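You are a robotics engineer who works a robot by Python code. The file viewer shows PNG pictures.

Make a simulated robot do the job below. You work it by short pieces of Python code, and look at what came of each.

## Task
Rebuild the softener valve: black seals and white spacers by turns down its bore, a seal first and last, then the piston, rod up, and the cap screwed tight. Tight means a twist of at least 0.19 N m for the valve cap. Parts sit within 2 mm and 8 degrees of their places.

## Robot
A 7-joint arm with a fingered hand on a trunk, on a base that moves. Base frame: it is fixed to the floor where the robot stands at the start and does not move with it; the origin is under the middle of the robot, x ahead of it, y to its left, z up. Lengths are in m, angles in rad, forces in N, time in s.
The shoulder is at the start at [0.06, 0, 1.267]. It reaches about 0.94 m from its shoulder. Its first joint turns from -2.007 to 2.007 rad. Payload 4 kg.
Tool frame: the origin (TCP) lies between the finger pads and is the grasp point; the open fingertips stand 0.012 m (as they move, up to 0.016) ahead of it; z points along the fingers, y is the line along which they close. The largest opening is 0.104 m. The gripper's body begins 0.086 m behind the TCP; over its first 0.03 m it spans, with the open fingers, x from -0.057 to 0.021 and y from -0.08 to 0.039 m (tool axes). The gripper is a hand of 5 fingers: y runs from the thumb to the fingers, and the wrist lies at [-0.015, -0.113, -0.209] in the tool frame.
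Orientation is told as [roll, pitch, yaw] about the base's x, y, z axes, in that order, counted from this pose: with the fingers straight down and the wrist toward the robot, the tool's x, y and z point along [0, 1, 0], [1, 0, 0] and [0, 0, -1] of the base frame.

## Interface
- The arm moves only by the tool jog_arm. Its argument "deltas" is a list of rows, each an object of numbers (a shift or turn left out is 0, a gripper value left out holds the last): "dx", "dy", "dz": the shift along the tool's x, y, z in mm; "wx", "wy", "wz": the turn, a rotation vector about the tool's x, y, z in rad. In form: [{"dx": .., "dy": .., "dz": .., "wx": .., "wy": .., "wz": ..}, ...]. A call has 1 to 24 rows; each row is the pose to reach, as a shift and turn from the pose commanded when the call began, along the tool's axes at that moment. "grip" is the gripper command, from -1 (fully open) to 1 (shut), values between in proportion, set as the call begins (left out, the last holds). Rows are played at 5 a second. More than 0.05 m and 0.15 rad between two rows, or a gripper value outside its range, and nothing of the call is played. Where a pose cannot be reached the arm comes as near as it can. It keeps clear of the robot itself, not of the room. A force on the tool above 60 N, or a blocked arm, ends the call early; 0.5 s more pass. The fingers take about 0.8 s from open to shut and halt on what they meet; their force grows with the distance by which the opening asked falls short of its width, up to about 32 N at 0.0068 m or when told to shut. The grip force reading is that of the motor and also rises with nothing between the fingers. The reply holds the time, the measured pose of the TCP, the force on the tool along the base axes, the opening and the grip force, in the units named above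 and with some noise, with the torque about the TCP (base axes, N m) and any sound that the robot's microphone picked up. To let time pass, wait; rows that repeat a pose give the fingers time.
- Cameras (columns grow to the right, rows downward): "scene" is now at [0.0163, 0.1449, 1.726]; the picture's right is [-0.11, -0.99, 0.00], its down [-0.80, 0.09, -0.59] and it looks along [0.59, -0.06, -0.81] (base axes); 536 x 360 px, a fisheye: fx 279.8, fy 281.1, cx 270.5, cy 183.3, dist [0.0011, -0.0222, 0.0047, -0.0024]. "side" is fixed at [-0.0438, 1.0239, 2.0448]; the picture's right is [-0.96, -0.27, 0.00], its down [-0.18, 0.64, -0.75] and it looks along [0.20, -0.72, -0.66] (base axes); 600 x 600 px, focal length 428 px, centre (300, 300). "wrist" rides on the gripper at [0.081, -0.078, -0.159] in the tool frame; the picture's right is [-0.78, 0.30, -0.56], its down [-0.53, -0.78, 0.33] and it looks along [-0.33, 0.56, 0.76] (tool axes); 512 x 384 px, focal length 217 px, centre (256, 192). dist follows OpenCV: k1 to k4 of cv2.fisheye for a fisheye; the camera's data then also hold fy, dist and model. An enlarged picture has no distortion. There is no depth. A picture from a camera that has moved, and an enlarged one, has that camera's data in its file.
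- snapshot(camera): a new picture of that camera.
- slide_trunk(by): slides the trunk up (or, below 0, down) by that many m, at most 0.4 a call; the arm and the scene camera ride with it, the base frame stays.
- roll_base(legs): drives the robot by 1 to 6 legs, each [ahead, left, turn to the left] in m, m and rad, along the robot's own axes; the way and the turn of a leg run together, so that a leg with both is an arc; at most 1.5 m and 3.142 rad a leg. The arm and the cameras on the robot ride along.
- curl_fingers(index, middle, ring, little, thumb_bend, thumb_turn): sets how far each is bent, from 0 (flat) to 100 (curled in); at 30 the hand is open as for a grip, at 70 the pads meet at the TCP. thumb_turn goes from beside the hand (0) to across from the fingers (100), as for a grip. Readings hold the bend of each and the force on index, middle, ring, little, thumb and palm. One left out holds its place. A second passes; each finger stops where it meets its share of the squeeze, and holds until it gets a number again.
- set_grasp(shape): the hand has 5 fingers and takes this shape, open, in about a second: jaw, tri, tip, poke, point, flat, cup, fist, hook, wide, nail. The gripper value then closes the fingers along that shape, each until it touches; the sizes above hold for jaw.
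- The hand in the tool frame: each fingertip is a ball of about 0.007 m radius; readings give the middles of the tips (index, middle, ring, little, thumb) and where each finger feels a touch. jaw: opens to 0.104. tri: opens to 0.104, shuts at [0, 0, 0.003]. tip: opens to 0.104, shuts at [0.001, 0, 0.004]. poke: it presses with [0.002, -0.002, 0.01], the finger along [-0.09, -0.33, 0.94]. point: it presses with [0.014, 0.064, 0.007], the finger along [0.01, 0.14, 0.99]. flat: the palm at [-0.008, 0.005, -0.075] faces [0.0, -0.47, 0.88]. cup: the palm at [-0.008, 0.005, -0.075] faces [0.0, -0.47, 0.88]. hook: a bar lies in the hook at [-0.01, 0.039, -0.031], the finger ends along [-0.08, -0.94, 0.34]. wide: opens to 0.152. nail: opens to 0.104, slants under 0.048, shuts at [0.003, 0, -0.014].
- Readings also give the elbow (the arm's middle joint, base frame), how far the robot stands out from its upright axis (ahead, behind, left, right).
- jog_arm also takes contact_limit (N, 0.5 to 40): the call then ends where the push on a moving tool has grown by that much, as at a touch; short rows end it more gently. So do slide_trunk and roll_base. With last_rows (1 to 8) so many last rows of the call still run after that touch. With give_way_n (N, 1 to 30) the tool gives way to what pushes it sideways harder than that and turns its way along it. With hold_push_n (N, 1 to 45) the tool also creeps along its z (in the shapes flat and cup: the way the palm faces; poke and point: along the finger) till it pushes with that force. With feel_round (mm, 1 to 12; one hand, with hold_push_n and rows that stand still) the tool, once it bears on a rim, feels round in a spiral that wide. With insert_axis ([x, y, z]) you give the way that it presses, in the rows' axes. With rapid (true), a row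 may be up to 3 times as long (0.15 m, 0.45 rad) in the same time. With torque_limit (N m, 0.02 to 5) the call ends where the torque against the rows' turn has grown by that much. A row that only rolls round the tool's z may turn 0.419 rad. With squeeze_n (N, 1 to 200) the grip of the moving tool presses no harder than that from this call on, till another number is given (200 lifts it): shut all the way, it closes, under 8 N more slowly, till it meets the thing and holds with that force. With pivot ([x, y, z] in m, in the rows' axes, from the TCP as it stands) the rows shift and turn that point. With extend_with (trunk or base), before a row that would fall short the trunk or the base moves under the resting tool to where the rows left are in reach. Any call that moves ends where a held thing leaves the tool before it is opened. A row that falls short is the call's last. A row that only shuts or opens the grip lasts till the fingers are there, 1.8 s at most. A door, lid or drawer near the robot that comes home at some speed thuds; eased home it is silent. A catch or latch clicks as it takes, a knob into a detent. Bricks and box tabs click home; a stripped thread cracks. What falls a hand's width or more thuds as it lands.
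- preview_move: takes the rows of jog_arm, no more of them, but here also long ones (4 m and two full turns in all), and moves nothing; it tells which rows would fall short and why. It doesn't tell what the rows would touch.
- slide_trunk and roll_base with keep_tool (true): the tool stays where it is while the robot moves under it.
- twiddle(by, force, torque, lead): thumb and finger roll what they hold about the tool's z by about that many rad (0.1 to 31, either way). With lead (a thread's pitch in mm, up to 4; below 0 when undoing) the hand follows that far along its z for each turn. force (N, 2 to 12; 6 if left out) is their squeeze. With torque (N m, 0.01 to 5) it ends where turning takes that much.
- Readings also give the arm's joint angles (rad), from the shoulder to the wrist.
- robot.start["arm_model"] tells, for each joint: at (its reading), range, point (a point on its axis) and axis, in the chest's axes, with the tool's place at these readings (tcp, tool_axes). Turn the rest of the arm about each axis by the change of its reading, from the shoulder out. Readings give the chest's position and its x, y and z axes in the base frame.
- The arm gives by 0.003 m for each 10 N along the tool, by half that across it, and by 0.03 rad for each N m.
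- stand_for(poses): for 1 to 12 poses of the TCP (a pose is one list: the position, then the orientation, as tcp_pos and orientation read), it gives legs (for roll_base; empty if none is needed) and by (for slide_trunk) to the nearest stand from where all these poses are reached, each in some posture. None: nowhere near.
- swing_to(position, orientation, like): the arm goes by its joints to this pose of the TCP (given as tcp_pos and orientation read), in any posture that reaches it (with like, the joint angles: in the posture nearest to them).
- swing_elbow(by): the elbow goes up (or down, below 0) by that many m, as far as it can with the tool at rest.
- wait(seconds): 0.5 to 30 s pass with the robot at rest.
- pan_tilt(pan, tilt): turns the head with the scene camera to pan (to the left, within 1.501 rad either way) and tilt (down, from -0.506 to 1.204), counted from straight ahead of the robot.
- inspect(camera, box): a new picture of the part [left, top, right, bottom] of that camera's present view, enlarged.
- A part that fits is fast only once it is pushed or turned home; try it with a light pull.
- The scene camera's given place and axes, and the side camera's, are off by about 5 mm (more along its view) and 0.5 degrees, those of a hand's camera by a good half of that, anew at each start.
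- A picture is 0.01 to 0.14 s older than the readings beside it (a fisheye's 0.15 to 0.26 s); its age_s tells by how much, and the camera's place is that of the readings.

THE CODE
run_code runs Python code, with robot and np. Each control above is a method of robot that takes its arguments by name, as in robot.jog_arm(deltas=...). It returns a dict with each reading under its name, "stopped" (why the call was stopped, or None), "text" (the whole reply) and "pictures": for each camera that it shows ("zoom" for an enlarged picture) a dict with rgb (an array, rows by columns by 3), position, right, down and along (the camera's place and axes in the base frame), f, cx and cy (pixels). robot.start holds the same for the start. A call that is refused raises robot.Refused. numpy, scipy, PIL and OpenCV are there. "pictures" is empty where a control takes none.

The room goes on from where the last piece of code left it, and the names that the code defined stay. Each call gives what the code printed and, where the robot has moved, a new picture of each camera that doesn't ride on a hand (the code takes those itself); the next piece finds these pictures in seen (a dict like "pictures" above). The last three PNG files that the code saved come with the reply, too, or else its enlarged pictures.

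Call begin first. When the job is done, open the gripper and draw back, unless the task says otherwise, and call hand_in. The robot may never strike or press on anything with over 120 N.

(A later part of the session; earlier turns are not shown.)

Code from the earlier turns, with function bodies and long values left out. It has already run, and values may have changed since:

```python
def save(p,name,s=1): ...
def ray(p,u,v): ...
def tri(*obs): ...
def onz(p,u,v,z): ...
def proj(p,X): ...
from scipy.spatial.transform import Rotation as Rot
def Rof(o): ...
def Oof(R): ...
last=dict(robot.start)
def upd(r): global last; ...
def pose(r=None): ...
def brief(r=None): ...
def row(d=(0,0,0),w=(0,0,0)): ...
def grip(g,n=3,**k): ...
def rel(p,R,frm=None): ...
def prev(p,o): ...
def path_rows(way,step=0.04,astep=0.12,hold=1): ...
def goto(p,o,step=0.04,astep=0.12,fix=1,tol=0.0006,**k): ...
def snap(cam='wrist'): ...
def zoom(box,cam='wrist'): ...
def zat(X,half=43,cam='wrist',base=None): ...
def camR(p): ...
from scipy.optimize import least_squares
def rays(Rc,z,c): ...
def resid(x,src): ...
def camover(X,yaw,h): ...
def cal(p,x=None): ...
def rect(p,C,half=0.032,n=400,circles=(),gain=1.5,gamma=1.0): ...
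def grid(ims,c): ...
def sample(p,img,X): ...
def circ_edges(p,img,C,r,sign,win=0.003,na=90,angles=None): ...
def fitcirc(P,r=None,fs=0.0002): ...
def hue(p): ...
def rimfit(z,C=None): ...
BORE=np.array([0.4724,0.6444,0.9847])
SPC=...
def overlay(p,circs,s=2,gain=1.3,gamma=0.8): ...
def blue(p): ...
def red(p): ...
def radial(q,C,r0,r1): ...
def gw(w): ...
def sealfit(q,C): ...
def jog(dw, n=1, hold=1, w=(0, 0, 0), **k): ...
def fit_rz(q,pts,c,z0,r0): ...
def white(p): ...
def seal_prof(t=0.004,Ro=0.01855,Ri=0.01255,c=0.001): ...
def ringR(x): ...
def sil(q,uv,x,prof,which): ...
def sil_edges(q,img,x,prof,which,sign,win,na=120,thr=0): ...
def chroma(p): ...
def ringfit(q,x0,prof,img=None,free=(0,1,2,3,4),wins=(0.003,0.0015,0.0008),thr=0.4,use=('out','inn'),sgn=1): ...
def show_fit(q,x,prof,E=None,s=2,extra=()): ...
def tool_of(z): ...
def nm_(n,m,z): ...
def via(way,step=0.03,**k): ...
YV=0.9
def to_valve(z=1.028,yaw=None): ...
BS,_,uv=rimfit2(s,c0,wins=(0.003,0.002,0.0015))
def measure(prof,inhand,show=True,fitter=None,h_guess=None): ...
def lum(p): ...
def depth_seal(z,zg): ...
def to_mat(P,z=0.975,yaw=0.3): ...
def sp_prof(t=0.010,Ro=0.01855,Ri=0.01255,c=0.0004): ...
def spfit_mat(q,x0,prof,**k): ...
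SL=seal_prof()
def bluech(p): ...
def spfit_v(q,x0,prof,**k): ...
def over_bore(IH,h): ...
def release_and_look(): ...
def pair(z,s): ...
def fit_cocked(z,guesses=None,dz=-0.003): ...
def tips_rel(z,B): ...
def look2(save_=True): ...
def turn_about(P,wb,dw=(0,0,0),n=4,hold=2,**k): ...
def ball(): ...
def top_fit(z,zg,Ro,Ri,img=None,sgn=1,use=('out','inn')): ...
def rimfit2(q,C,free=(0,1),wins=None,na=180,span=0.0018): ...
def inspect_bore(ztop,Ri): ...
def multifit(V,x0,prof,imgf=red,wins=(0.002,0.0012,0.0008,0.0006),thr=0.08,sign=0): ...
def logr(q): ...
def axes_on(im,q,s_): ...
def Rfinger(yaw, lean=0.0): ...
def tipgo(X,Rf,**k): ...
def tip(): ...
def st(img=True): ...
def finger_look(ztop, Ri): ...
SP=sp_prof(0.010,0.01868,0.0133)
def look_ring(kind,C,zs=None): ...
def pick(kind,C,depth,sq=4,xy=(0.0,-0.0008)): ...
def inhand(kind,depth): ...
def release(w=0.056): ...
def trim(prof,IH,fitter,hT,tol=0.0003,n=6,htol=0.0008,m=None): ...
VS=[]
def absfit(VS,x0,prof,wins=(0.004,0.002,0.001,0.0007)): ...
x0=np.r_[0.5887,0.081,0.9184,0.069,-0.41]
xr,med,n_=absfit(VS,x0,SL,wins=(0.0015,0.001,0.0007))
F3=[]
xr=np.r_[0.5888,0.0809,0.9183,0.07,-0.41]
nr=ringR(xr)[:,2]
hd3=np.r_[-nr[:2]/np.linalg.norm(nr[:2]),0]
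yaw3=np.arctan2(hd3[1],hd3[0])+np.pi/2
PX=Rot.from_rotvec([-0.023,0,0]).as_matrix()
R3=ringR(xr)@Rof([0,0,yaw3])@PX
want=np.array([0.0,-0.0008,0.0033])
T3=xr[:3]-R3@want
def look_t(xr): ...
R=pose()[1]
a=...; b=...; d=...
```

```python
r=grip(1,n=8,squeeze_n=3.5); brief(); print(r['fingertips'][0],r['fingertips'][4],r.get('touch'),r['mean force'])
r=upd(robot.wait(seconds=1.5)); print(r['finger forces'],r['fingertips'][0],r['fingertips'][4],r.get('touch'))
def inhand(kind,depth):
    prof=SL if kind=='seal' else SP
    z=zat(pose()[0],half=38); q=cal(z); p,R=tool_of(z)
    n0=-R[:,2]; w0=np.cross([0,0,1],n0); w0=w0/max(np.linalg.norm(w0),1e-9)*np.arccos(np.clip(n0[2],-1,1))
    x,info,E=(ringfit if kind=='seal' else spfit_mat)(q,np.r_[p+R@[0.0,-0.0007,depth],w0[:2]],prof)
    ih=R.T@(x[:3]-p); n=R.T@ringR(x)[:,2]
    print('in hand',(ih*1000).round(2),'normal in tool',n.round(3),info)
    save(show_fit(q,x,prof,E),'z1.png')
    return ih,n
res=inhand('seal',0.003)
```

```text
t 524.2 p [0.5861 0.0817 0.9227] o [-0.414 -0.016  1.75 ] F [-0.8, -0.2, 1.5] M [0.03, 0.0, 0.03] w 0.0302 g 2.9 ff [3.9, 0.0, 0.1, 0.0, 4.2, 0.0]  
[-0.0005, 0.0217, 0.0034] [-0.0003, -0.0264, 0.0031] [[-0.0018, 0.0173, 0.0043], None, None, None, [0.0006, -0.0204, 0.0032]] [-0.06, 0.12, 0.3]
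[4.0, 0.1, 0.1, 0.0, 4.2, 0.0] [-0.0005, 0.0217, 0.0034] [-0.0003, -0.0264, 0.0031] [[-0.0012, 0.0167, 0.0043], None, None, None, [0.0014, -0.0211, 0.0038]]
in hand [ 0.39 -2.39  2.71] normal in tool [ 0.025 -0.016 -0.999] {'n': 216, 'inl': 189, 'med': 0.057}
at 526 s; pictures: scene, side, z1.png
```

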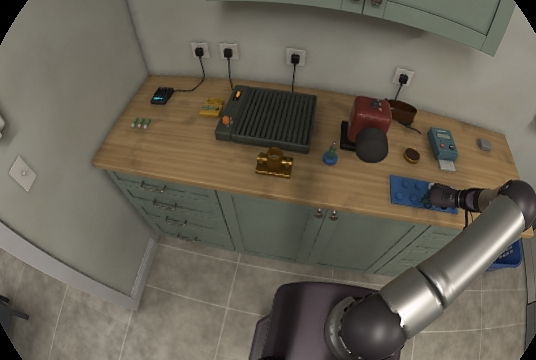

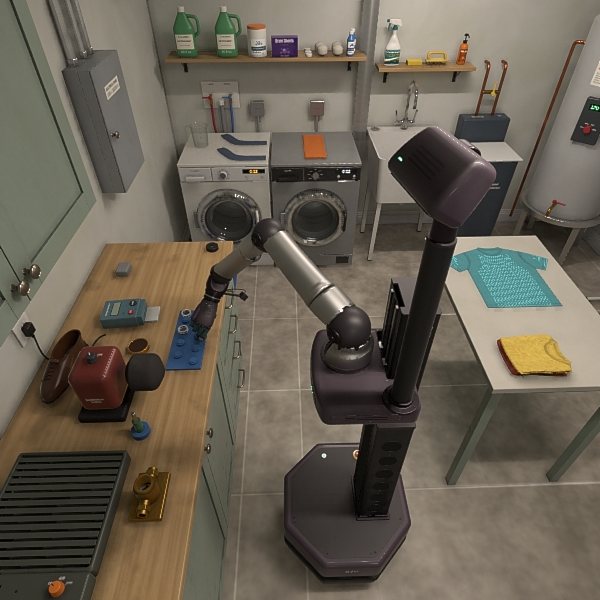

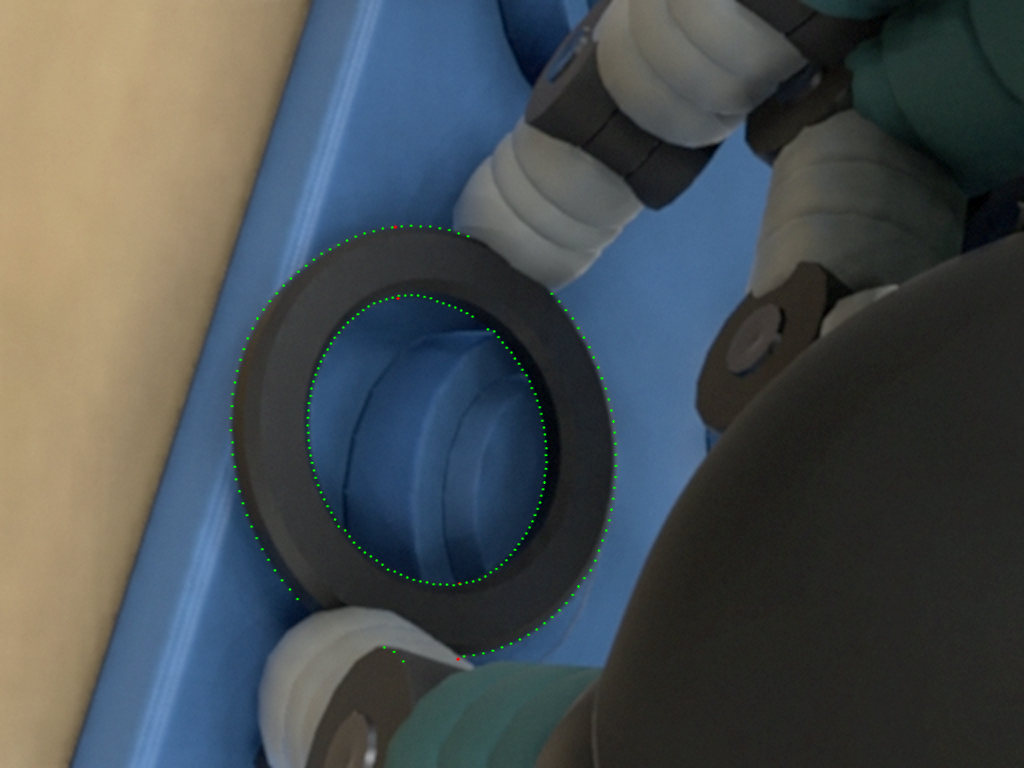

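```python
r=jog([0,0,0.010],n=6,hold=3); brief(); res=inhand('seal',0.003)
if last['finger forces'][0]>2:
    goto([0.605,0.09,0.955],[0,0,1.6],step=0.01,astep=0.06,fix=0); brief(); res=inhand('seal',0.003)
    goto([0.605,0.10,0.96],[0,0,0.3],step=0.01,astep=0.08,fix=0); upd(robot.wait(seconds=2)); brief(); res=inhand('seal',0.003); print(last['joint angles'],last['touch'])
```

```text
t 527.6 p [0.5874 0.0808 0.9316] o [-0.414 -0.016  1.75 ] F [0.2, 0.0, -0.1] M [0.03, 0.01, 0.01] w 0.0293 g 3.3 ff [4.3, 0.0, 0.1, 0.0, 4.1, 0.0]  
in hand [ 0.03 -2.42  2.76] normal in tool [ 0.022 -0.007 -1.   ] {'n': 216, 'inl': 209, 'med': 0.038}
t 529.8 p [0.6037 0.0907 0.9573] o [ 0.002 -0.003  1.603] F [-0.8, 0.5, -0.2] M [0.04, 0.0, 0.05] w 0.0293 g 3.6 ff [4.0, 0.0, 0.0, 0.0, 4.0, 0.0]  
in hand [ 0.18 -2.48  2.9 ] normal in tool [ 0.023 -0.005 -1.   ] {'n': 215, 'inl': 206, 'med': 0.052}
t 535.7 p [0.6057 0.1003 0.9588] o [0.005 0.001 0.3  ] F [-0.3, 1.0, 0.7] M [-0.01, 0.01, -0.01] w 0.0293 g 3.6 ff [4.0, 0.0, 0.1, 0.0, 3.9, 0.0]  
in hand [ 0.05 -2.37  3.07] normal in tool [ 0.023 -0.006 -1.   ] {'n': 214, 'inl': 204, 'med': 0.038}
[0.67, 0.974, -0.007, 1.546, -1.782, -0.405, 1.234] [[-0.0019, 0.0171, 0.004], None, None, None, [0.0008, -0.0197, 0.0021]]
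at 536 s; pictures: scene, side, z1.png
```

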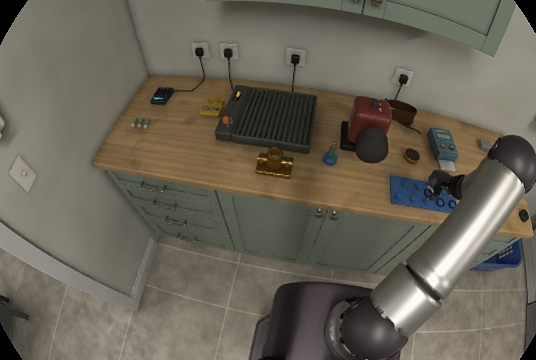

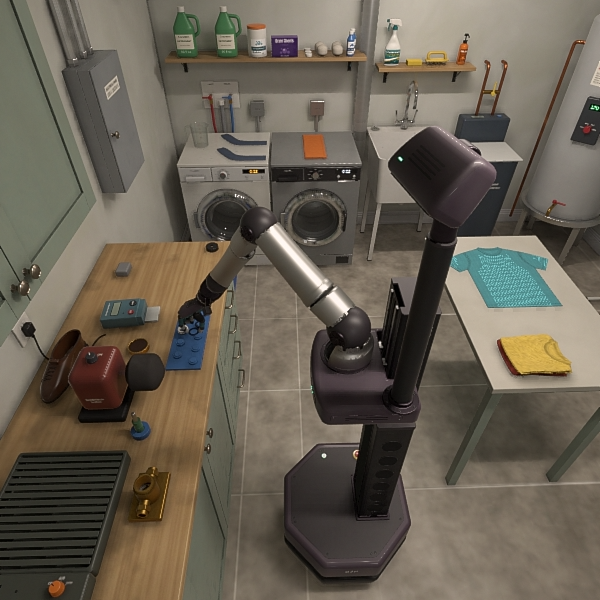

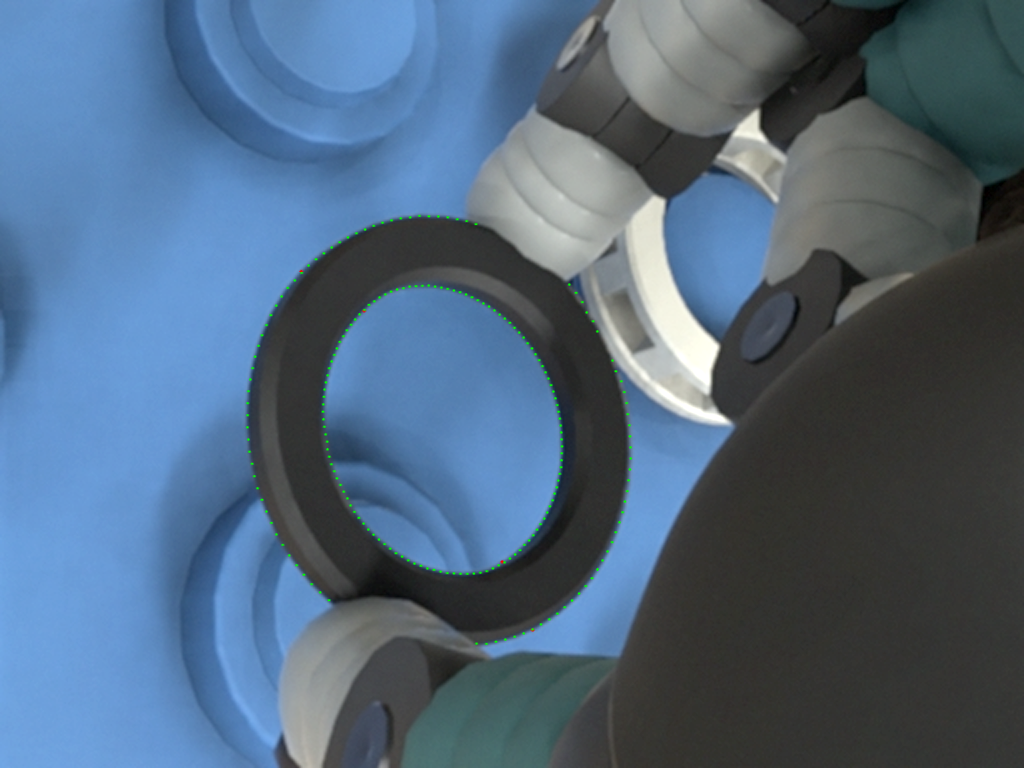

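```python
IH=res[0].copy(); IH[2]+=0.0003
def preview_way(way):
    rows=[row(*rel(np.array(p,float),Rof(o) if np.shape(o)==(3,) else o)) for p,o in way]
    return robot.preview_move(deltas=rows)['text'].split('\n')[0]
p=pose()[0]
txt=preview_way([([p[0],p[1],1.0],[0,0,0.3]),(nm_(0.53,0.05,1.04),[0,0,0.3]),(nm_(0.53,0.33,1.04),[0,0,0.66]),([BORE[0],BORE[1],1.04],[0,0,YV]),(BORE+[0,0,0.01],[0,0,YV])]); print(txt)
if txt.startswith('every'):
    r=over_bore(IH,0.012); upd(robot.wait(seconds=0.5)); brief(); print(last['joint angles'])
    ok=trim(SL,IH,ringfit,0.0101-IH[2],tol=0.00025,n=8); print(ok)
```

```text
every row is in reach
t 545.8 p [0.4731 0.6476 0.9984] o [ 0.002 -0.003  0.903] F [-0.5, -0.5, 0.5] M [0.0, 0.0, 0.0] w 0.0293 g 3.5 ff [3.9, 0.0, 0.1, 0.0, 3.8, 0.0]  
[-0.213, 0.887, 0.264, 1.604, -0.613, 0.042, 0.311]
inhand [ 0.24 -2.49  2.59] tilt [-0.008 -0.017] 163 | rim [0.4719 0.6438 0.9847] 54 z by size 0.987
  wrist rel [ 1.89  2.15 11.01] side rel [-1.08  1.58 11.01] 155 joint dh 3.16 [-0.03  1.98] [-2.63  2.72]
  -> off [-1.07  2.28] h 12.71 F [-0.28, -0.29, -0.47] [3.9, 0.0, 0.1, 0.0, 3.8, 0.0]
fits disagree
False
at 546 s; pictures: scene, side, m.png
```

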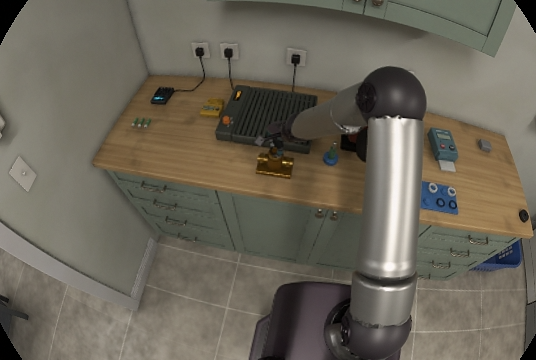

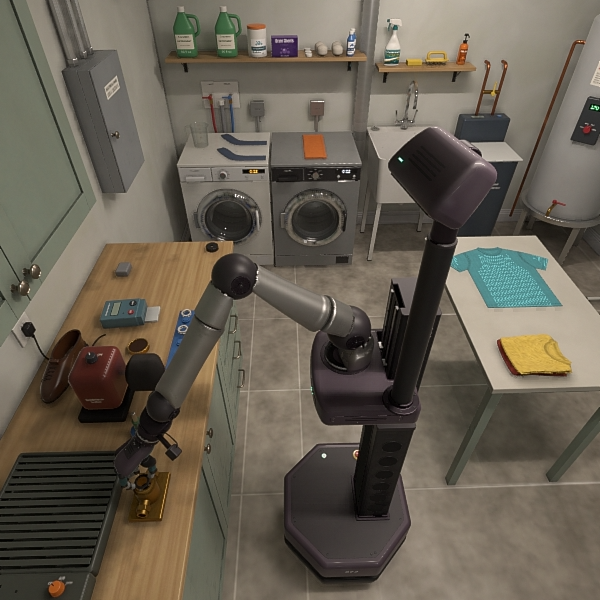

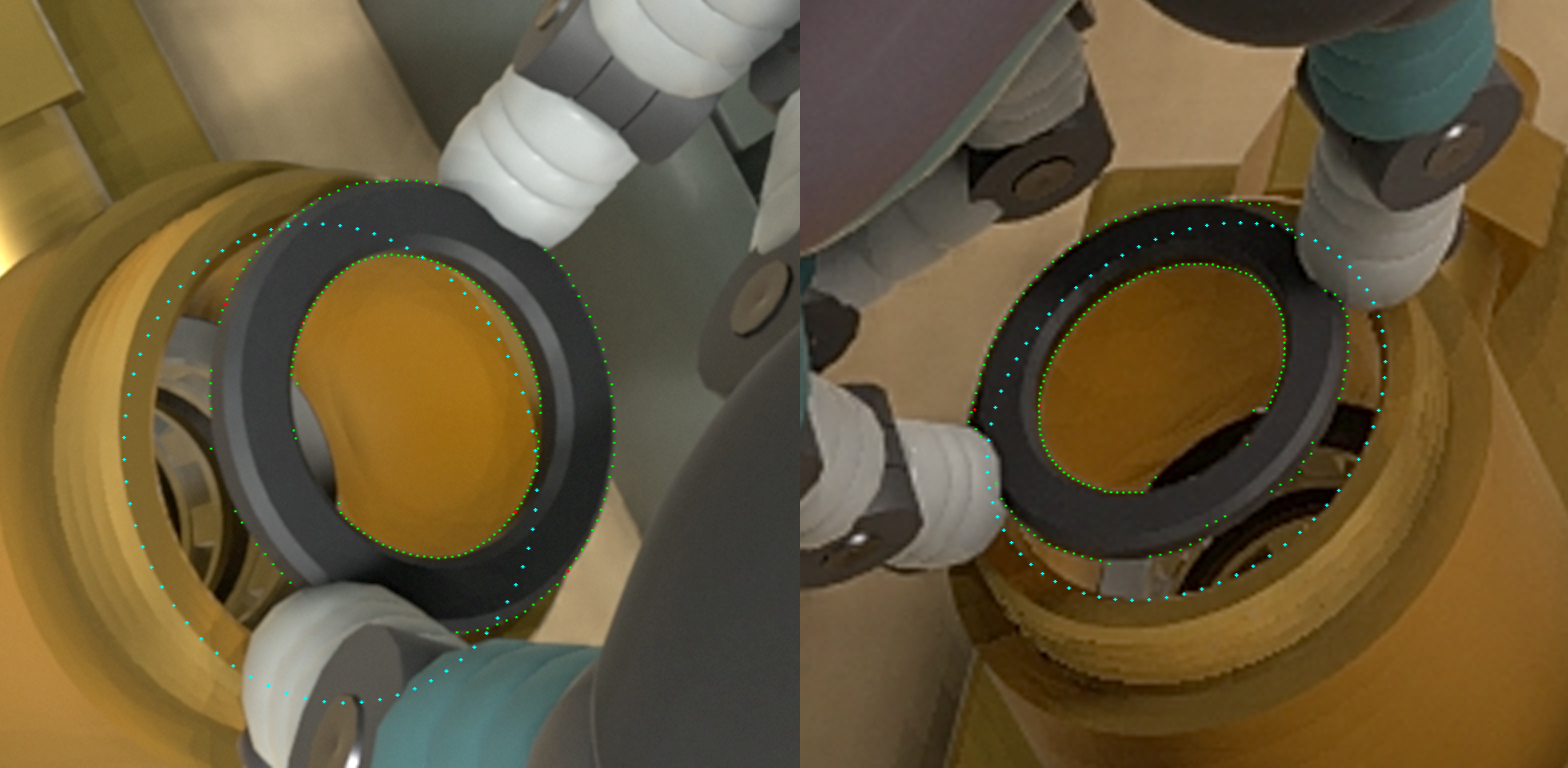

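```python
def measure(prof,inhand,show=True,fitter=None):
    z=zat(pose()[0]+[0,0,-0.008],half=36); q=cal(z); p,R=tool_of(z)
    fitter=fitter or ringfit
    x,info,E=fitter(q,np.r_[p+R@inhand,0,0],prof)
    o=q['position']; d=x[:3]-o; zt=(p+R@inhand)[2]; Xw=o+d*(zt-o[2])/d[2]
    s=zat(BORE,half=50,cam='side')
    xs,i2,E2=fitter(s,np.r_[BS+Xw-BORE,x[3],x[4]],prof,free=(0,1),wins=(0.0035,0.002,0.0015),thr=0.2)
    rels=xs[:3]-BS
    Bw,ib,uv=rimfit2(q,Xw-rels,span=0.001)
    relw=Xw-Bw
    dw=(Bw-o); dw=dw[:2]/dw[2]; ds=xs[:3]-s['position']; ds=ds[:2]/ds[2]
    dh=-np.dot(relw[:2]-rels[:2],dw-ds)/np.dot(dw-ds,dw-ds)
    jw=relw[:2]+dw*dh; js=rels[:2]+ds*dh
    print('inhand',(R.T@(x[:3]-p)*1000).round(2),'tilt',x[3:].round(3),info['inl'],'rim',ib['inl'],'| w',(relw*1000).round(2),'s',(rels[:2]*1000).round(2),i2['inl'],'dh',round(dh*1000,2),(jw*1000).round(2),(js*1000).round(2))
    if show:
        a=show_fit(q,x,prof,E,extra=[(Bw,0.02017,(0,255,255))])
        b=show_fit(s,xs,prof,E2,s=4,extra=[(BS,0.02017,(0,255,255))])[800:1568,820:1588]
        save(np.hstack([a[:,100:900],b]),'m.png')
    return dict(relw=relw,rels=rels,dh=dh,jw=jw,js=js,x=x,q=q,s=s,z=z)
ok=trim(SL,IH,ringfit,0.0100-IH[2],tol=0.00025,n=9); print(ok)
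```

```text
inhand [ 0.24 -2.49  2.58] tilt [-0.008 -0.016] 164 rim 69 | w [-1.09  0.83 11.01] s [-1.08  1.59] 157 dh -1.65 [-0.06  0.93] [-0.27  1.  ]
  -> off [-0.31  1.  ] h 9.61 F [-0.28, -0.29, -0.47] [3.9, 0.0, 0.1, 0.0, 3.8, 0.0]
inhand [ 0.26 -2.51  2.6 ] tilt [-0.007 -0.02 ] 167 rim 89 | w [-0.07 -0.34  8.91] s [0.02 0.04] 155 dh -0.88 [ 0.48 -0.29] [ 0.45 -0.28]
  -> off [ 0.39 -0.26] h 8.17 F [0.14, -0.18, -0.24] [3.9, 0.2, 0.0, 0.1, 3.8, 0.0]
inhand [ 0.33 -2.58  2.46] tilt [-0.009 -0.017] 174 rim 72 | w [-1.19 -0.38  8.71] s [-1.24  0.46] 140 dh -1.75 [-0.08 -0.27] [-0.38 -0.17]
  -> off [-0.38 -0.18] h 7.22 F [-0.09, -0.17, -0.2] [3.8, 0.0, 0.0, 0.1, 3.8, 0.0]
inhand [ 0.33 -2.6   2.44] tilt [-0.007 -0.018] 178 rim 78 | w [-0.89 -0.43  8.03] s [-0.83  0.46] 141 dh -1.91 [ 0.32 -0.3 ] [ 0.1  -0.23]
  -> off [ 0.05 -0.23] h 6.41 F [-0.16, -0.13, 0.6] [4.7, 0.1, 0.0, 0.0, 3.9, 0.0]
True
at 549 s; pictures: scene, side, m.png
```

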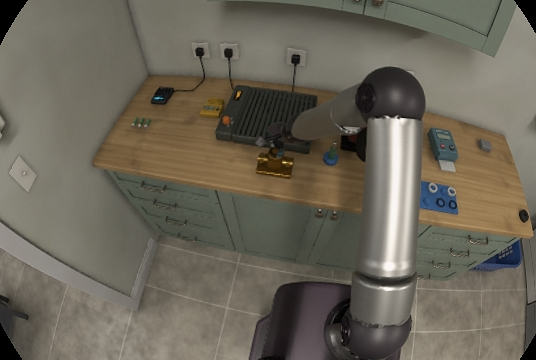

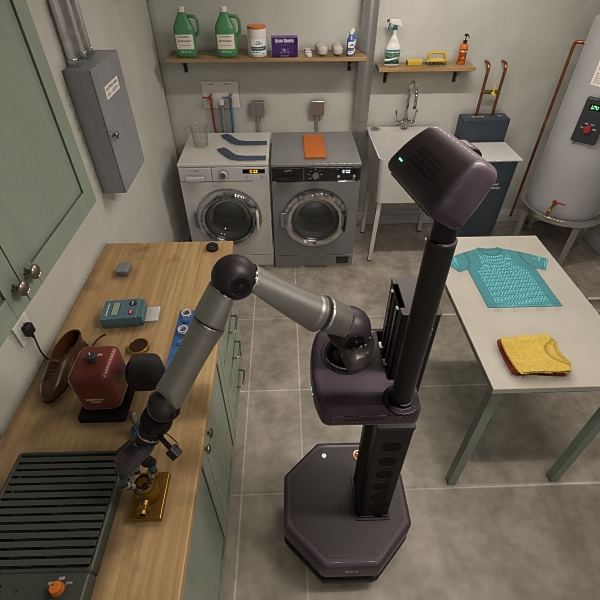

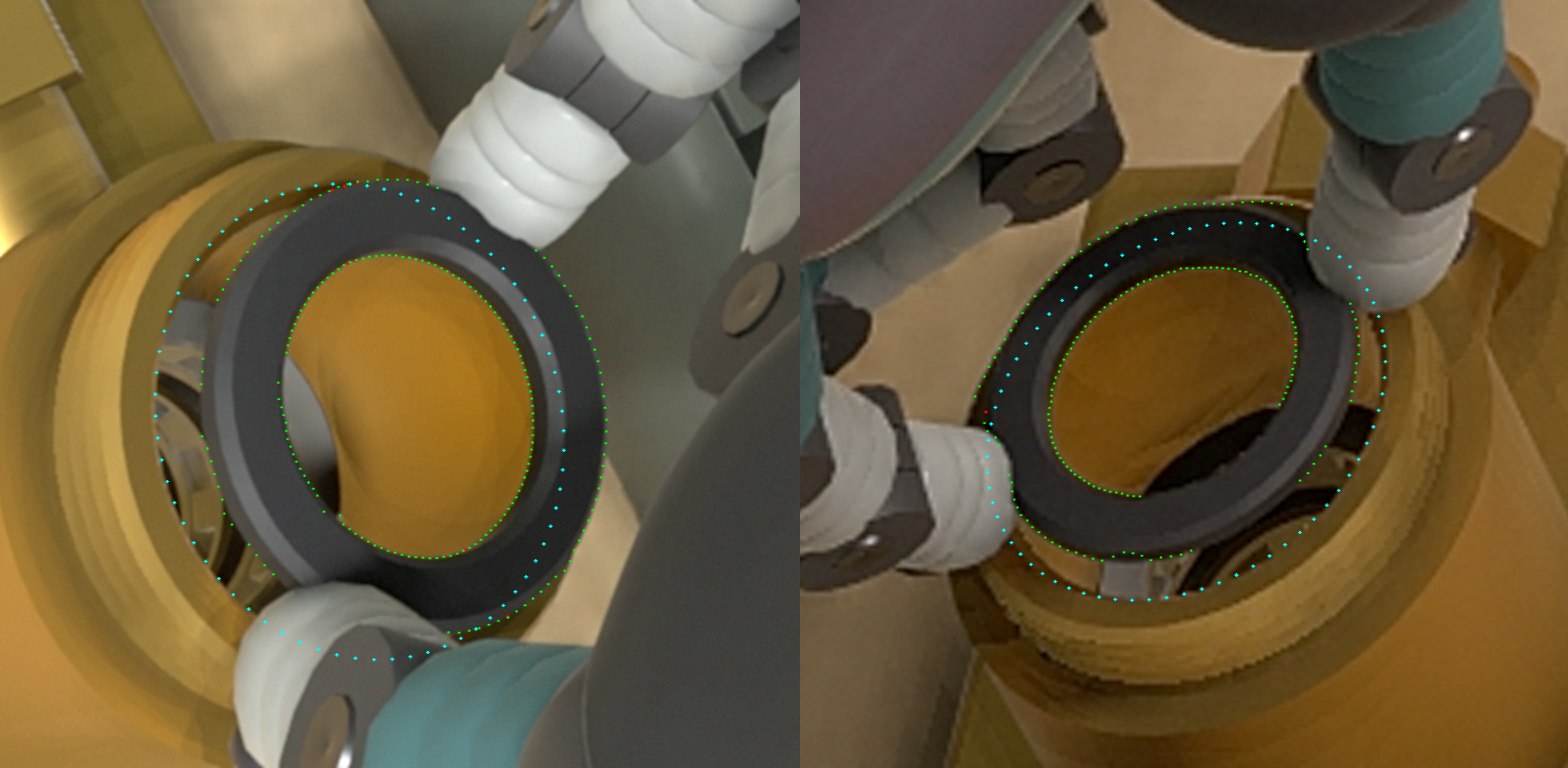

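```python
r=jog([-0.0002,0.0002,0.0006],hold=4); print(r['mean force'],r['finger forces'])
ok=trim(SL,IH,ringfit,0.0069,tol=0.00027,n=6); print(ok)
if ok:
    release(); V=inspect_bore(-0.032,0.01255)
    x,info,Es=multifit(V,np.r_[0,0,-0.034,0,0],SL,imgf=logr,sign=1,thr=0.2); print((x[:3]*1000).round(1),x[3:],info)
```

```text
[-0.39, 0.14, 0.55] [4.7, 0.1, 0.0, 0.0, 4.0, 0.0]
inhand [ 0.33 -2.6   2.44] tilt [-0.008 -0.019] 178 rim 84 | w [-0.91 -0.46  8.03] s [-0.86  0.44] 135 dh -1.91 [ 0.31 -0.33] [ 0.08 -0.25]
  -> off [ 0.03 -0.25] h 6.4 F [-0.39, 0.14, 0.55] [4.7, 0.1, 0.0, 0.0, 4.0, 0.0]
True
t 552.5 p [0.4741 0.6459 0.996 ] o [ 0.002 -0.003  0.903] F [-0.1, 0.2, -0.6] M [-0.01, 0.03, 0.03] w 0.0567 g 0.1 ff [0.0, 0.0, 0.1, 0.0, 0.0, 0.0]  
[]
rim [0.4732 0.6439 0.985 ] 278
[  0.1  -0.2 -35.3] [-0.0604 -0.3131] {'n': 355, 'inl': 240}
at 557 s; pictures: scene, side, m.png, z1.png
```

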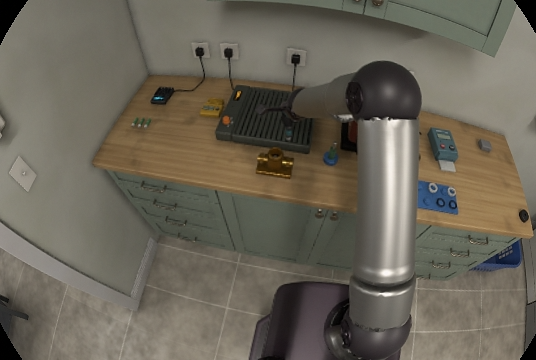

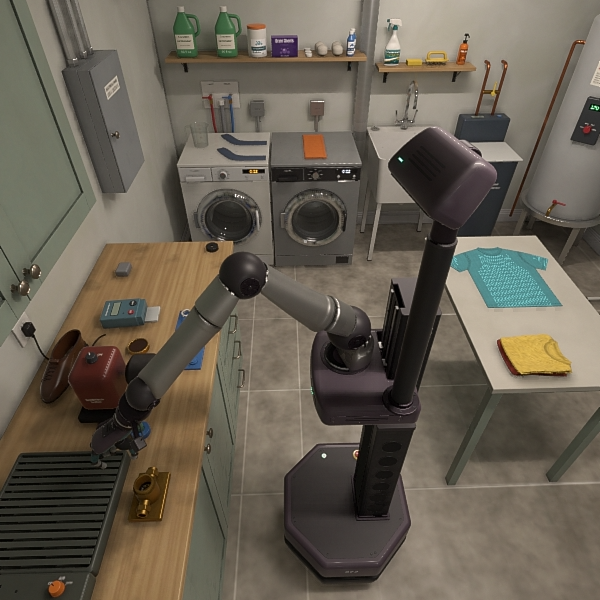

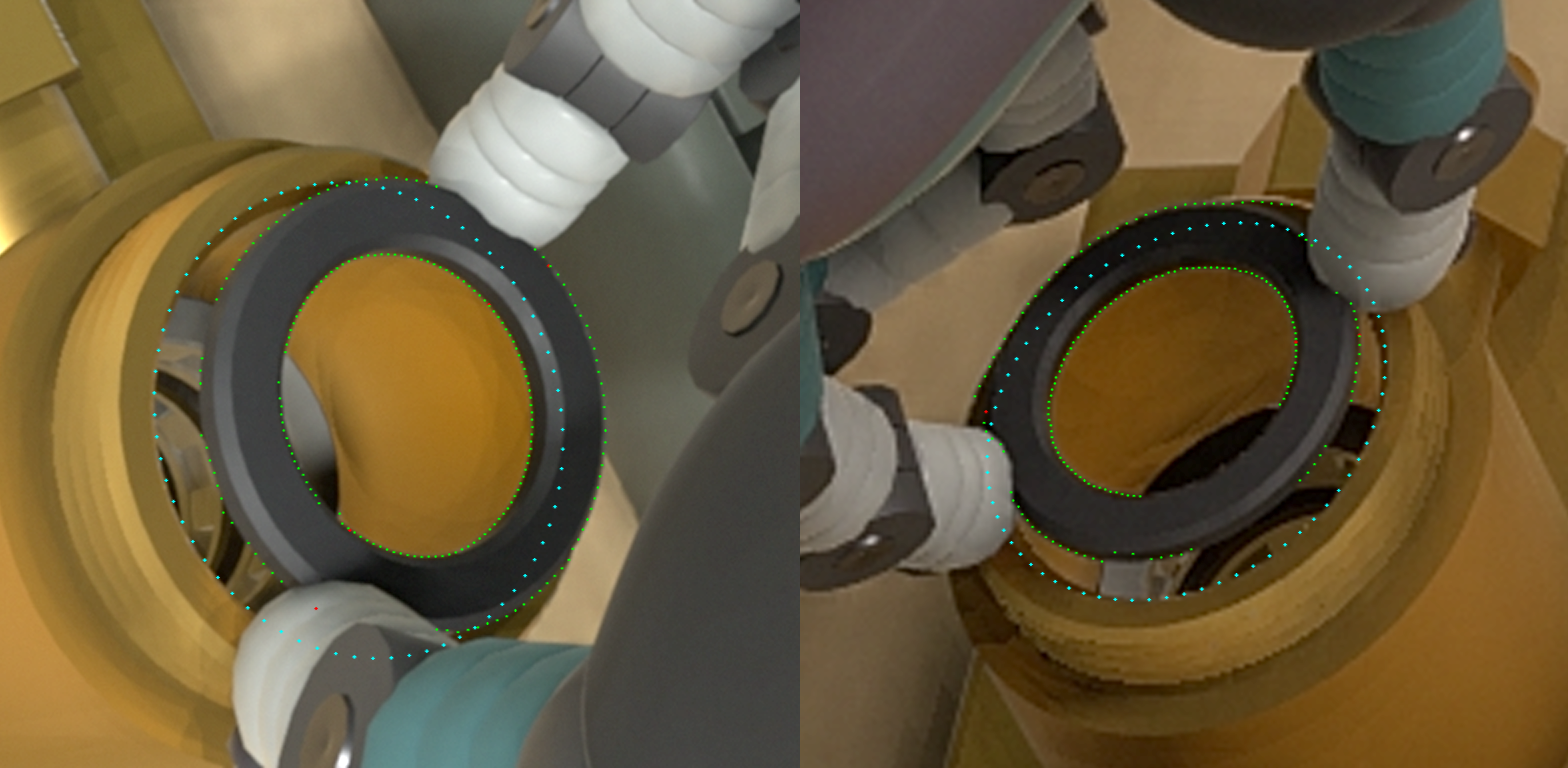

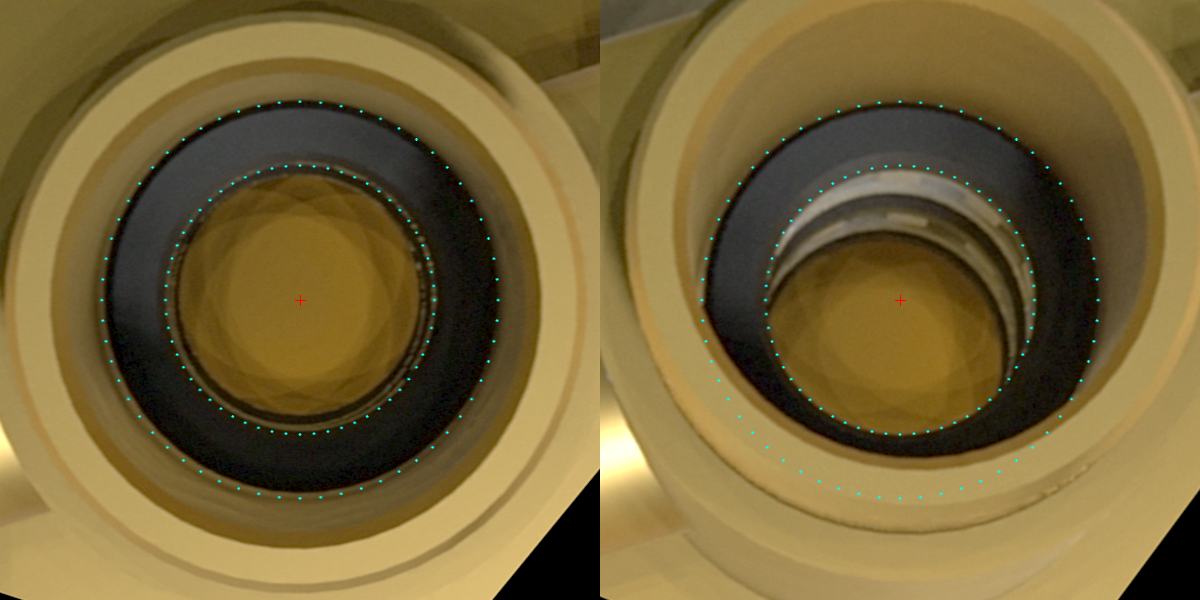

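```python
def multifit(V,x0,prof,imgf=red,wins=(0.002,0.0012,0.0008,0.0006),thr=0.08,sign=0,use=('out',)):
    x=np.array(x0,float)
    for win in wins:
        Es=[]
        for q,B in V:
            xx=x.copy(); xx[:3]+=B; img=imgf(q); E={}
            for w in use:
                uv=sil_edges(q,img,xx,prof,w,sign*(1 if w=='out' else -1),win,thr=thr)
                d=rays(camR(q),q,uv); o=q['position']; P=o[:2]+d[:,:2]*((B[2]-0.001-o[2])/d[:,2])[:,None]
                E[w]=uv[np.linalg.norm(P-B[:2],axis=1)<0.0182]
            Es.append(E)
        def f(y): return np.concatenate([sil(q,E[w],np.r_[y[:3]+B,y[3:]],prof,w) for (q,B),E in zip(V,Es) for w in E])*1000
        s=least_squares(f,x,loss='cauchy',f_scale=max(0.1,win*100),x_scale=[.001,.001,.001,.03,.03]); x=s.x
    return x,dict(n=len(s.fun),inl=int((np.abs(s.fun)<0.2).sum())),Es
V=list(V)
goto(camover(BORE+[0,0.05,0],0.6,1.05),[0,0,0.6],fix=0); upd(robot.wait(seconds=0.5))
z=zat(BORE,half=44); q=cal(z); B,ib,_=rimfit2(q,BORE,free=(0,1,2),span=0.002); V.append((q,B)); print(B,ib)
x,info,Es=multifit(V,np.r_[0,0,-0.034,0,0],SL,imgf=logr,sign=1,thr=0.2); print((x[:3]*1000).round(1),x[3:],info)
save(rect(q,B+[0,0,-0.032],half=0.028,n=600,circles=[0.01255,0.0185],gain=1.2,gamma=0.6),'z1.png')
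```

```text
[0.4722 0.6436 0.9856] {'n': 341, 'inl': 247, 'med': 0.063, 'b': [-0.048, 0.155]}
[  0.2  -0.1 -35.1] [-0.0957 -0.0855] {'n': 253, 'inl': 238}
at 559 s; pictures: scene, side, z1.png
```

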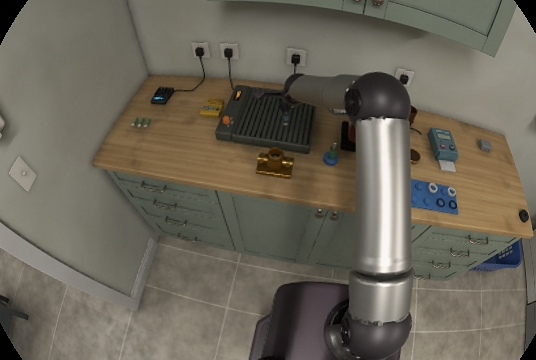

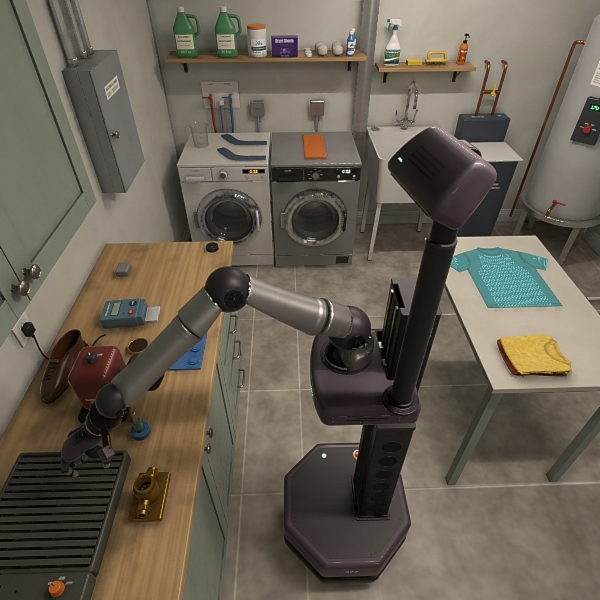

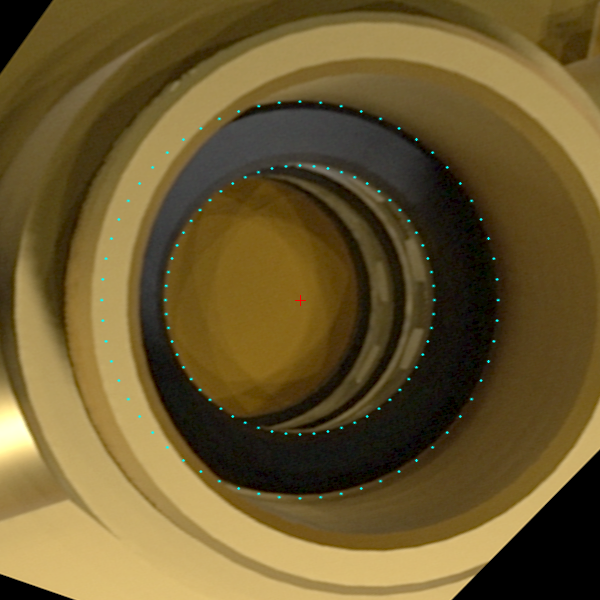

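```python
grip(gw(0.05),n=2)
C=np.r_[SPC[2][:2]+[0.001,0],0.923]
r=to_mat(C,z=0.958); upd(robot.wait(seconds=0.5)); brief(); print(last['joint angles'])
res=pick('spacer',C,0.0078,sq=3.5,xy=(0.0002,-0.001))
upd(robot.wait(seconds=3)); res=inhand('spacer',0.008); print(last['touch'],last['finger forces'])
```

```text
t 567.2 p [0.6654 0.0792 0.9551] o [-0.002  0.     0.3  ] F [-0.6, -0.4, 0.1] M [0.01, -0.01, 0.0] w 0.0501 g 0.1 ff [0.0, 0.0, 0.0, 0.0, 0.0, 0.1]  
[0.372, 1.169, -0.511, 1.274, -1.595, -0.721, 1.433]
 ring [0.6649 0.0744 0.9236] {'n': 197, 'inl': 155, 'med': 0.064} dz pic/arm/size [-31.7 -32.1 -31.2] in tool [-4.2  -1.57 31.67]
 ring [0.6644 0.0734 0.9222] {'n': 202, 'inl': 161, 'med': 0.068} dz pic/arm/size [-10.8 -11.3 -11.7] in tool [ 1.45 -1.36 11.26]
 ring [0.6648 0.0742 0.9243] {'n': 204, 'inl': 161, 'med': 0.068} dz pic/arm/size [-10.6  -9.6  -9.4] in tool [-0.29 -0.65  9.86]
 ring [0.6651 0.0729 0.9231] {'n': 203, 'inl': 161, 'med': 0.065} dz pic/arm/size [-7.5 -7.4 -7.4] in tool [ 0.44 -1.89  7.46]
t 571.4 p [0.6665 0.0737 0.9304] o [-0.002 -0.001  0.3  ] F [0.1, -0.5, -0.1] M [-0.04, 0.0, -0.02] w 0.0501 g 0.1 ff [0.0, 0.0, 0.0, 0.1, 0.0, 0.0]  
t 573.8 p [0.6664 0.0738 0.9305] o [-0.002  0.     0.3  ] F [0.6, 0.2, 1.5] M [-0.03, 0.01, 0.0] w 0.032 g 4.3 ff [3.2, 0.1, 0.0, 0.1, 3.1, 0.0]  
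[0.0, 0.0224, 0.0037] [-0.0002, -0.0239, 0.0029] [[-0.0004, 0.0185, 0.0038], None, None, None, [0.0005, -0.0186, 0.0045]]
t 575.2 p [0.6664 0.0737 0.9423] o [-0.002 -0.001  0.3  ] F [-0.5, -1.1, 0.3] M [0.01, -0.02, -0.01] w 0.0319 g 3.5 ff [3.1, 0.0, 0.1, 0.0, 3.1, 0.0]  
in hand [ 0.03 -0.62  7.92] normal in tool [ 0.007 -0.017 -1.   ] {'n': 218, 'inl': 195, 'med': 0.043}
in hand [-0.56 -0.65  7.88] normal in tool [ 0.015 -0.014 -1.   ] {'n': 218, 'inl': 195, 'med': 0.038}
[[0.0003, 0.0177, 0.0035], None, None, None, [-0.0015, -0.018, 0.0039]] [3.2, 0.0, 0.0, 0.0, 3.1, 0.1]
at 578 s; pictures: scene, side, z1.png
```

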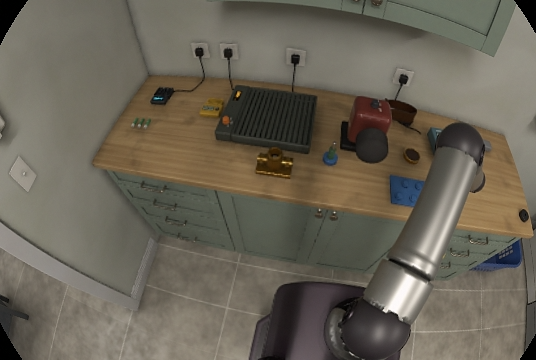

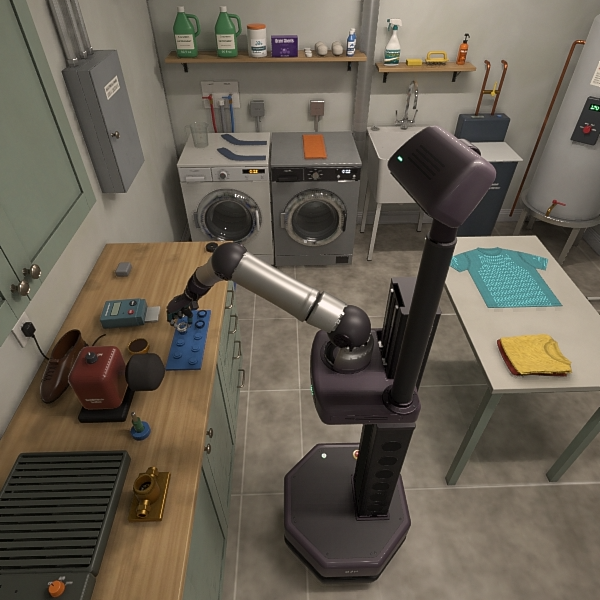

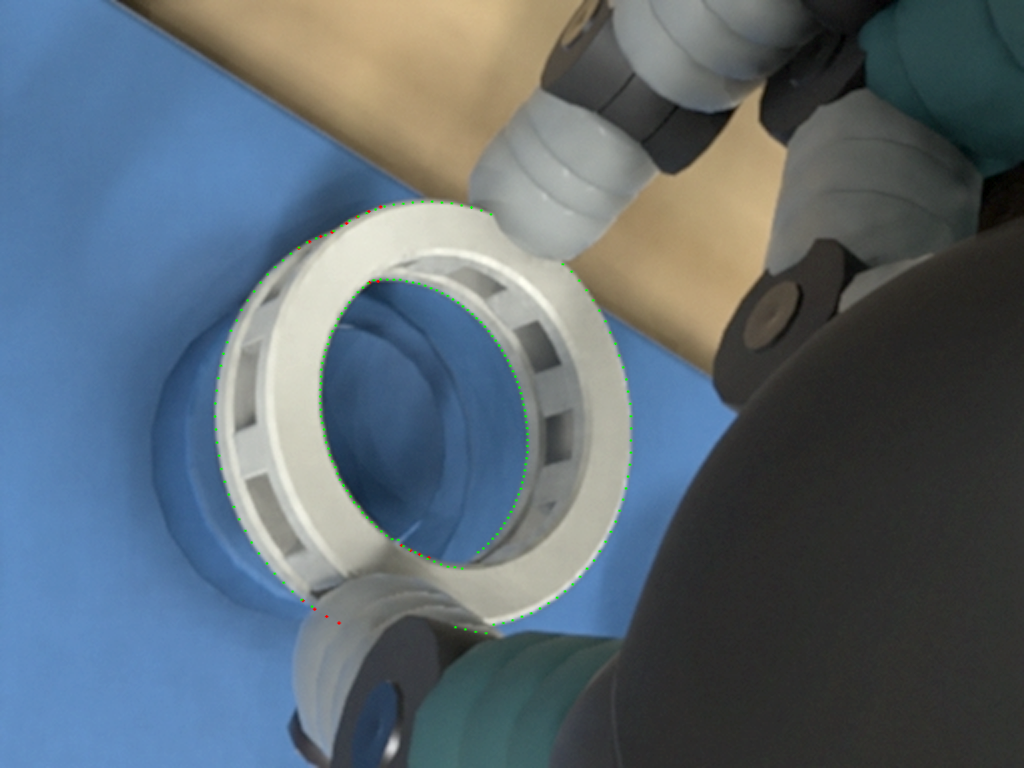

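```python
IH=np.array([-0.0003,-0.00065,0.0079])
r=over_bore(IH,0.0105); upd(robot.wait(seconds=0.5)); brief()
ok=trim(SP,IH,spfit_v,0.0063,tol=0.0005,n=5); print(ok)
if ok: ok=trim(SP,IH,spfit_v,0.0012,tol=0.00035,n=6,htol=0.0006); print(ok)
```

```text
t 589.4 p [0.4719 0.644  1.0025] o [-0.004  0.003  0.903] F [0.0, 0.9, 0.4] M [0.01, -0.01, -0.02] w 0.0324 g 4.1 ff [3.3, 0.1, 0.0, 0.0, 3.1, 0.0]  
inhand [-0.08 -0.66  7.91] tilt [-0.009 -0.01 ] 198 rim 85 | w [-0.95 -0.31  8.85] s [-0.93  0.15] 133 dh -0.99 [-0.34 -0.24] [-0.44 -0.21]
  -> off [-0.47 -0.21] h 8.01 F [-0.34, 0.11, -0.11] [3.3, 0.1, 0.0, 0.0, 3.1, 0.0]
inhand [-0.09 -0.66  7.93] tilt [-0.01  -0.011] 196 rim 82 | w [-0.45 -0.25  8.05] s [-0.44  0.19] 120 dh -0.97 [ 0.15 -0.19] [ 0.03 -0.15]
  -> off [ 0.01 -0.15] h 7.22 F [-0.01, -0.11, -0.14] [3.2, 0.1, 0.0, 0.0, 3.1, 0.0]
inhand [-0.09 -0.65  7.96] tilt [-0.009 -0.012] 198 rim 86 | w [ 0.39 -0.15  6.56] s [ 0.38 -0.05] 125 dh -0.22 [ 0.52 -0.14] [ 0.48 -0.13]
  -> off [ 0.48 -0.13] h 6.38 F [-0.16, 0.07, -0.09] [3.3, 0.0, 0.0, 0.1, 3.1, 0.0]
inhand [-0.09 -0.65  7.95] tilt [-0.01  -0.012] 198 rim 83 | w [ 0.38 -0.19  6.56] s [ 0.38 -0.08] 121 dh -0.24 [ 0.53 -0.18] [ 0.49 -0.16]
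  -> off [ 0.49 -0.16] h 6.36 F [0.17, -0.16, -0.18] [3.2, 0.1, 0.0, 0.0, 3.1, 0.0]
inhand [-0.09 -0.65  7.94] tilt [-0.009 -0.013] 197 rim 79 | w [-0.89  0.13  7.6 ] s [-0.89  0.65] 133 dh -1.13 [-0.18  0.2 ] [-0.34  0.25]
  -> off [-0.35  0.25] h 6.64 F [0.09, -0.11, 0.1] [3.2, 0.0, 0.0, 0.0, 3.1, 0.0]
True
inhand [-0.09 -0.64  7.95] tilt [-0.01  -0.013] 197 rim 82 | w [-0.91  0.11  7.6 ] s [-0.89  0.65] 137 dh -1.18 [-0.18  0.18] [-0.31  0.23]
  -> off [-0.34  0.23] h 6.6 F [0.09, -0.11, 0.1] [3.2, 0.0, 0.0, 0.0, 3.1, 0.0]
inhand [-0.04 -0.72  7.8 ] tilt [-0.01  -0.014] 187 rim 59 | w [0.2  0.22 2.6 ] s [0.24 0.19] 104 dh 0.03 [0.18 0.22] [0.22 0.21]
  -> off [0.2  0.21] h 2.63 F [-0.05, -0.02, -0.01] [3.2, 0.1, 0.0, 0.1, 3.0, 0.0]
inhand [ 0.03 -0.79  7.71] tilt [-0.009 -0.011] 170 rim 63 | w [-0.42 -0.26  2.58] s [-0.52  0.05] 115 dh -0.56 [-0.06 -0.22] [-0.24 -0.16]
  -> off [-0.2  -0.18] h 2.1 F [-0.39, -0.16, 0.04] [3.1, 0.0, 0.0, 0.0, 3.0, 0.0]
inhand [-0.05 -0.77  7.73] tilt [-0.01  -0.013] 168 rim 37 | w [-0.81 -0.37  0.49] s [-0.25 -0.26] 109 dh -0.66 [-0.38 -0.33] [ 0.07 -0.5 ]
  -> off [-0.21 -0.4 ] h -0.07 F [0.45, -0.09, 0.94] [4.0, 0.0, 0.0, 0.1, 3.2, 0.1]
inhand [ 0.   -0.82  7.68] tilt [-0.006 -0.011] 170 rim 53 | w [-0.57  0.1   2.19] s [-0.54  0.38] 114 dh -0.61 [-0.18  0.14] [-0.25  0.16]
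  -> off [-0.27  0.16] h 1.67 F [0.24, -0.13, -0.02] [3.2, 0.0, 0.0, 0.1, 3.1, 0.0]
True
at 599 s; pictures: scene, side, m.png
```

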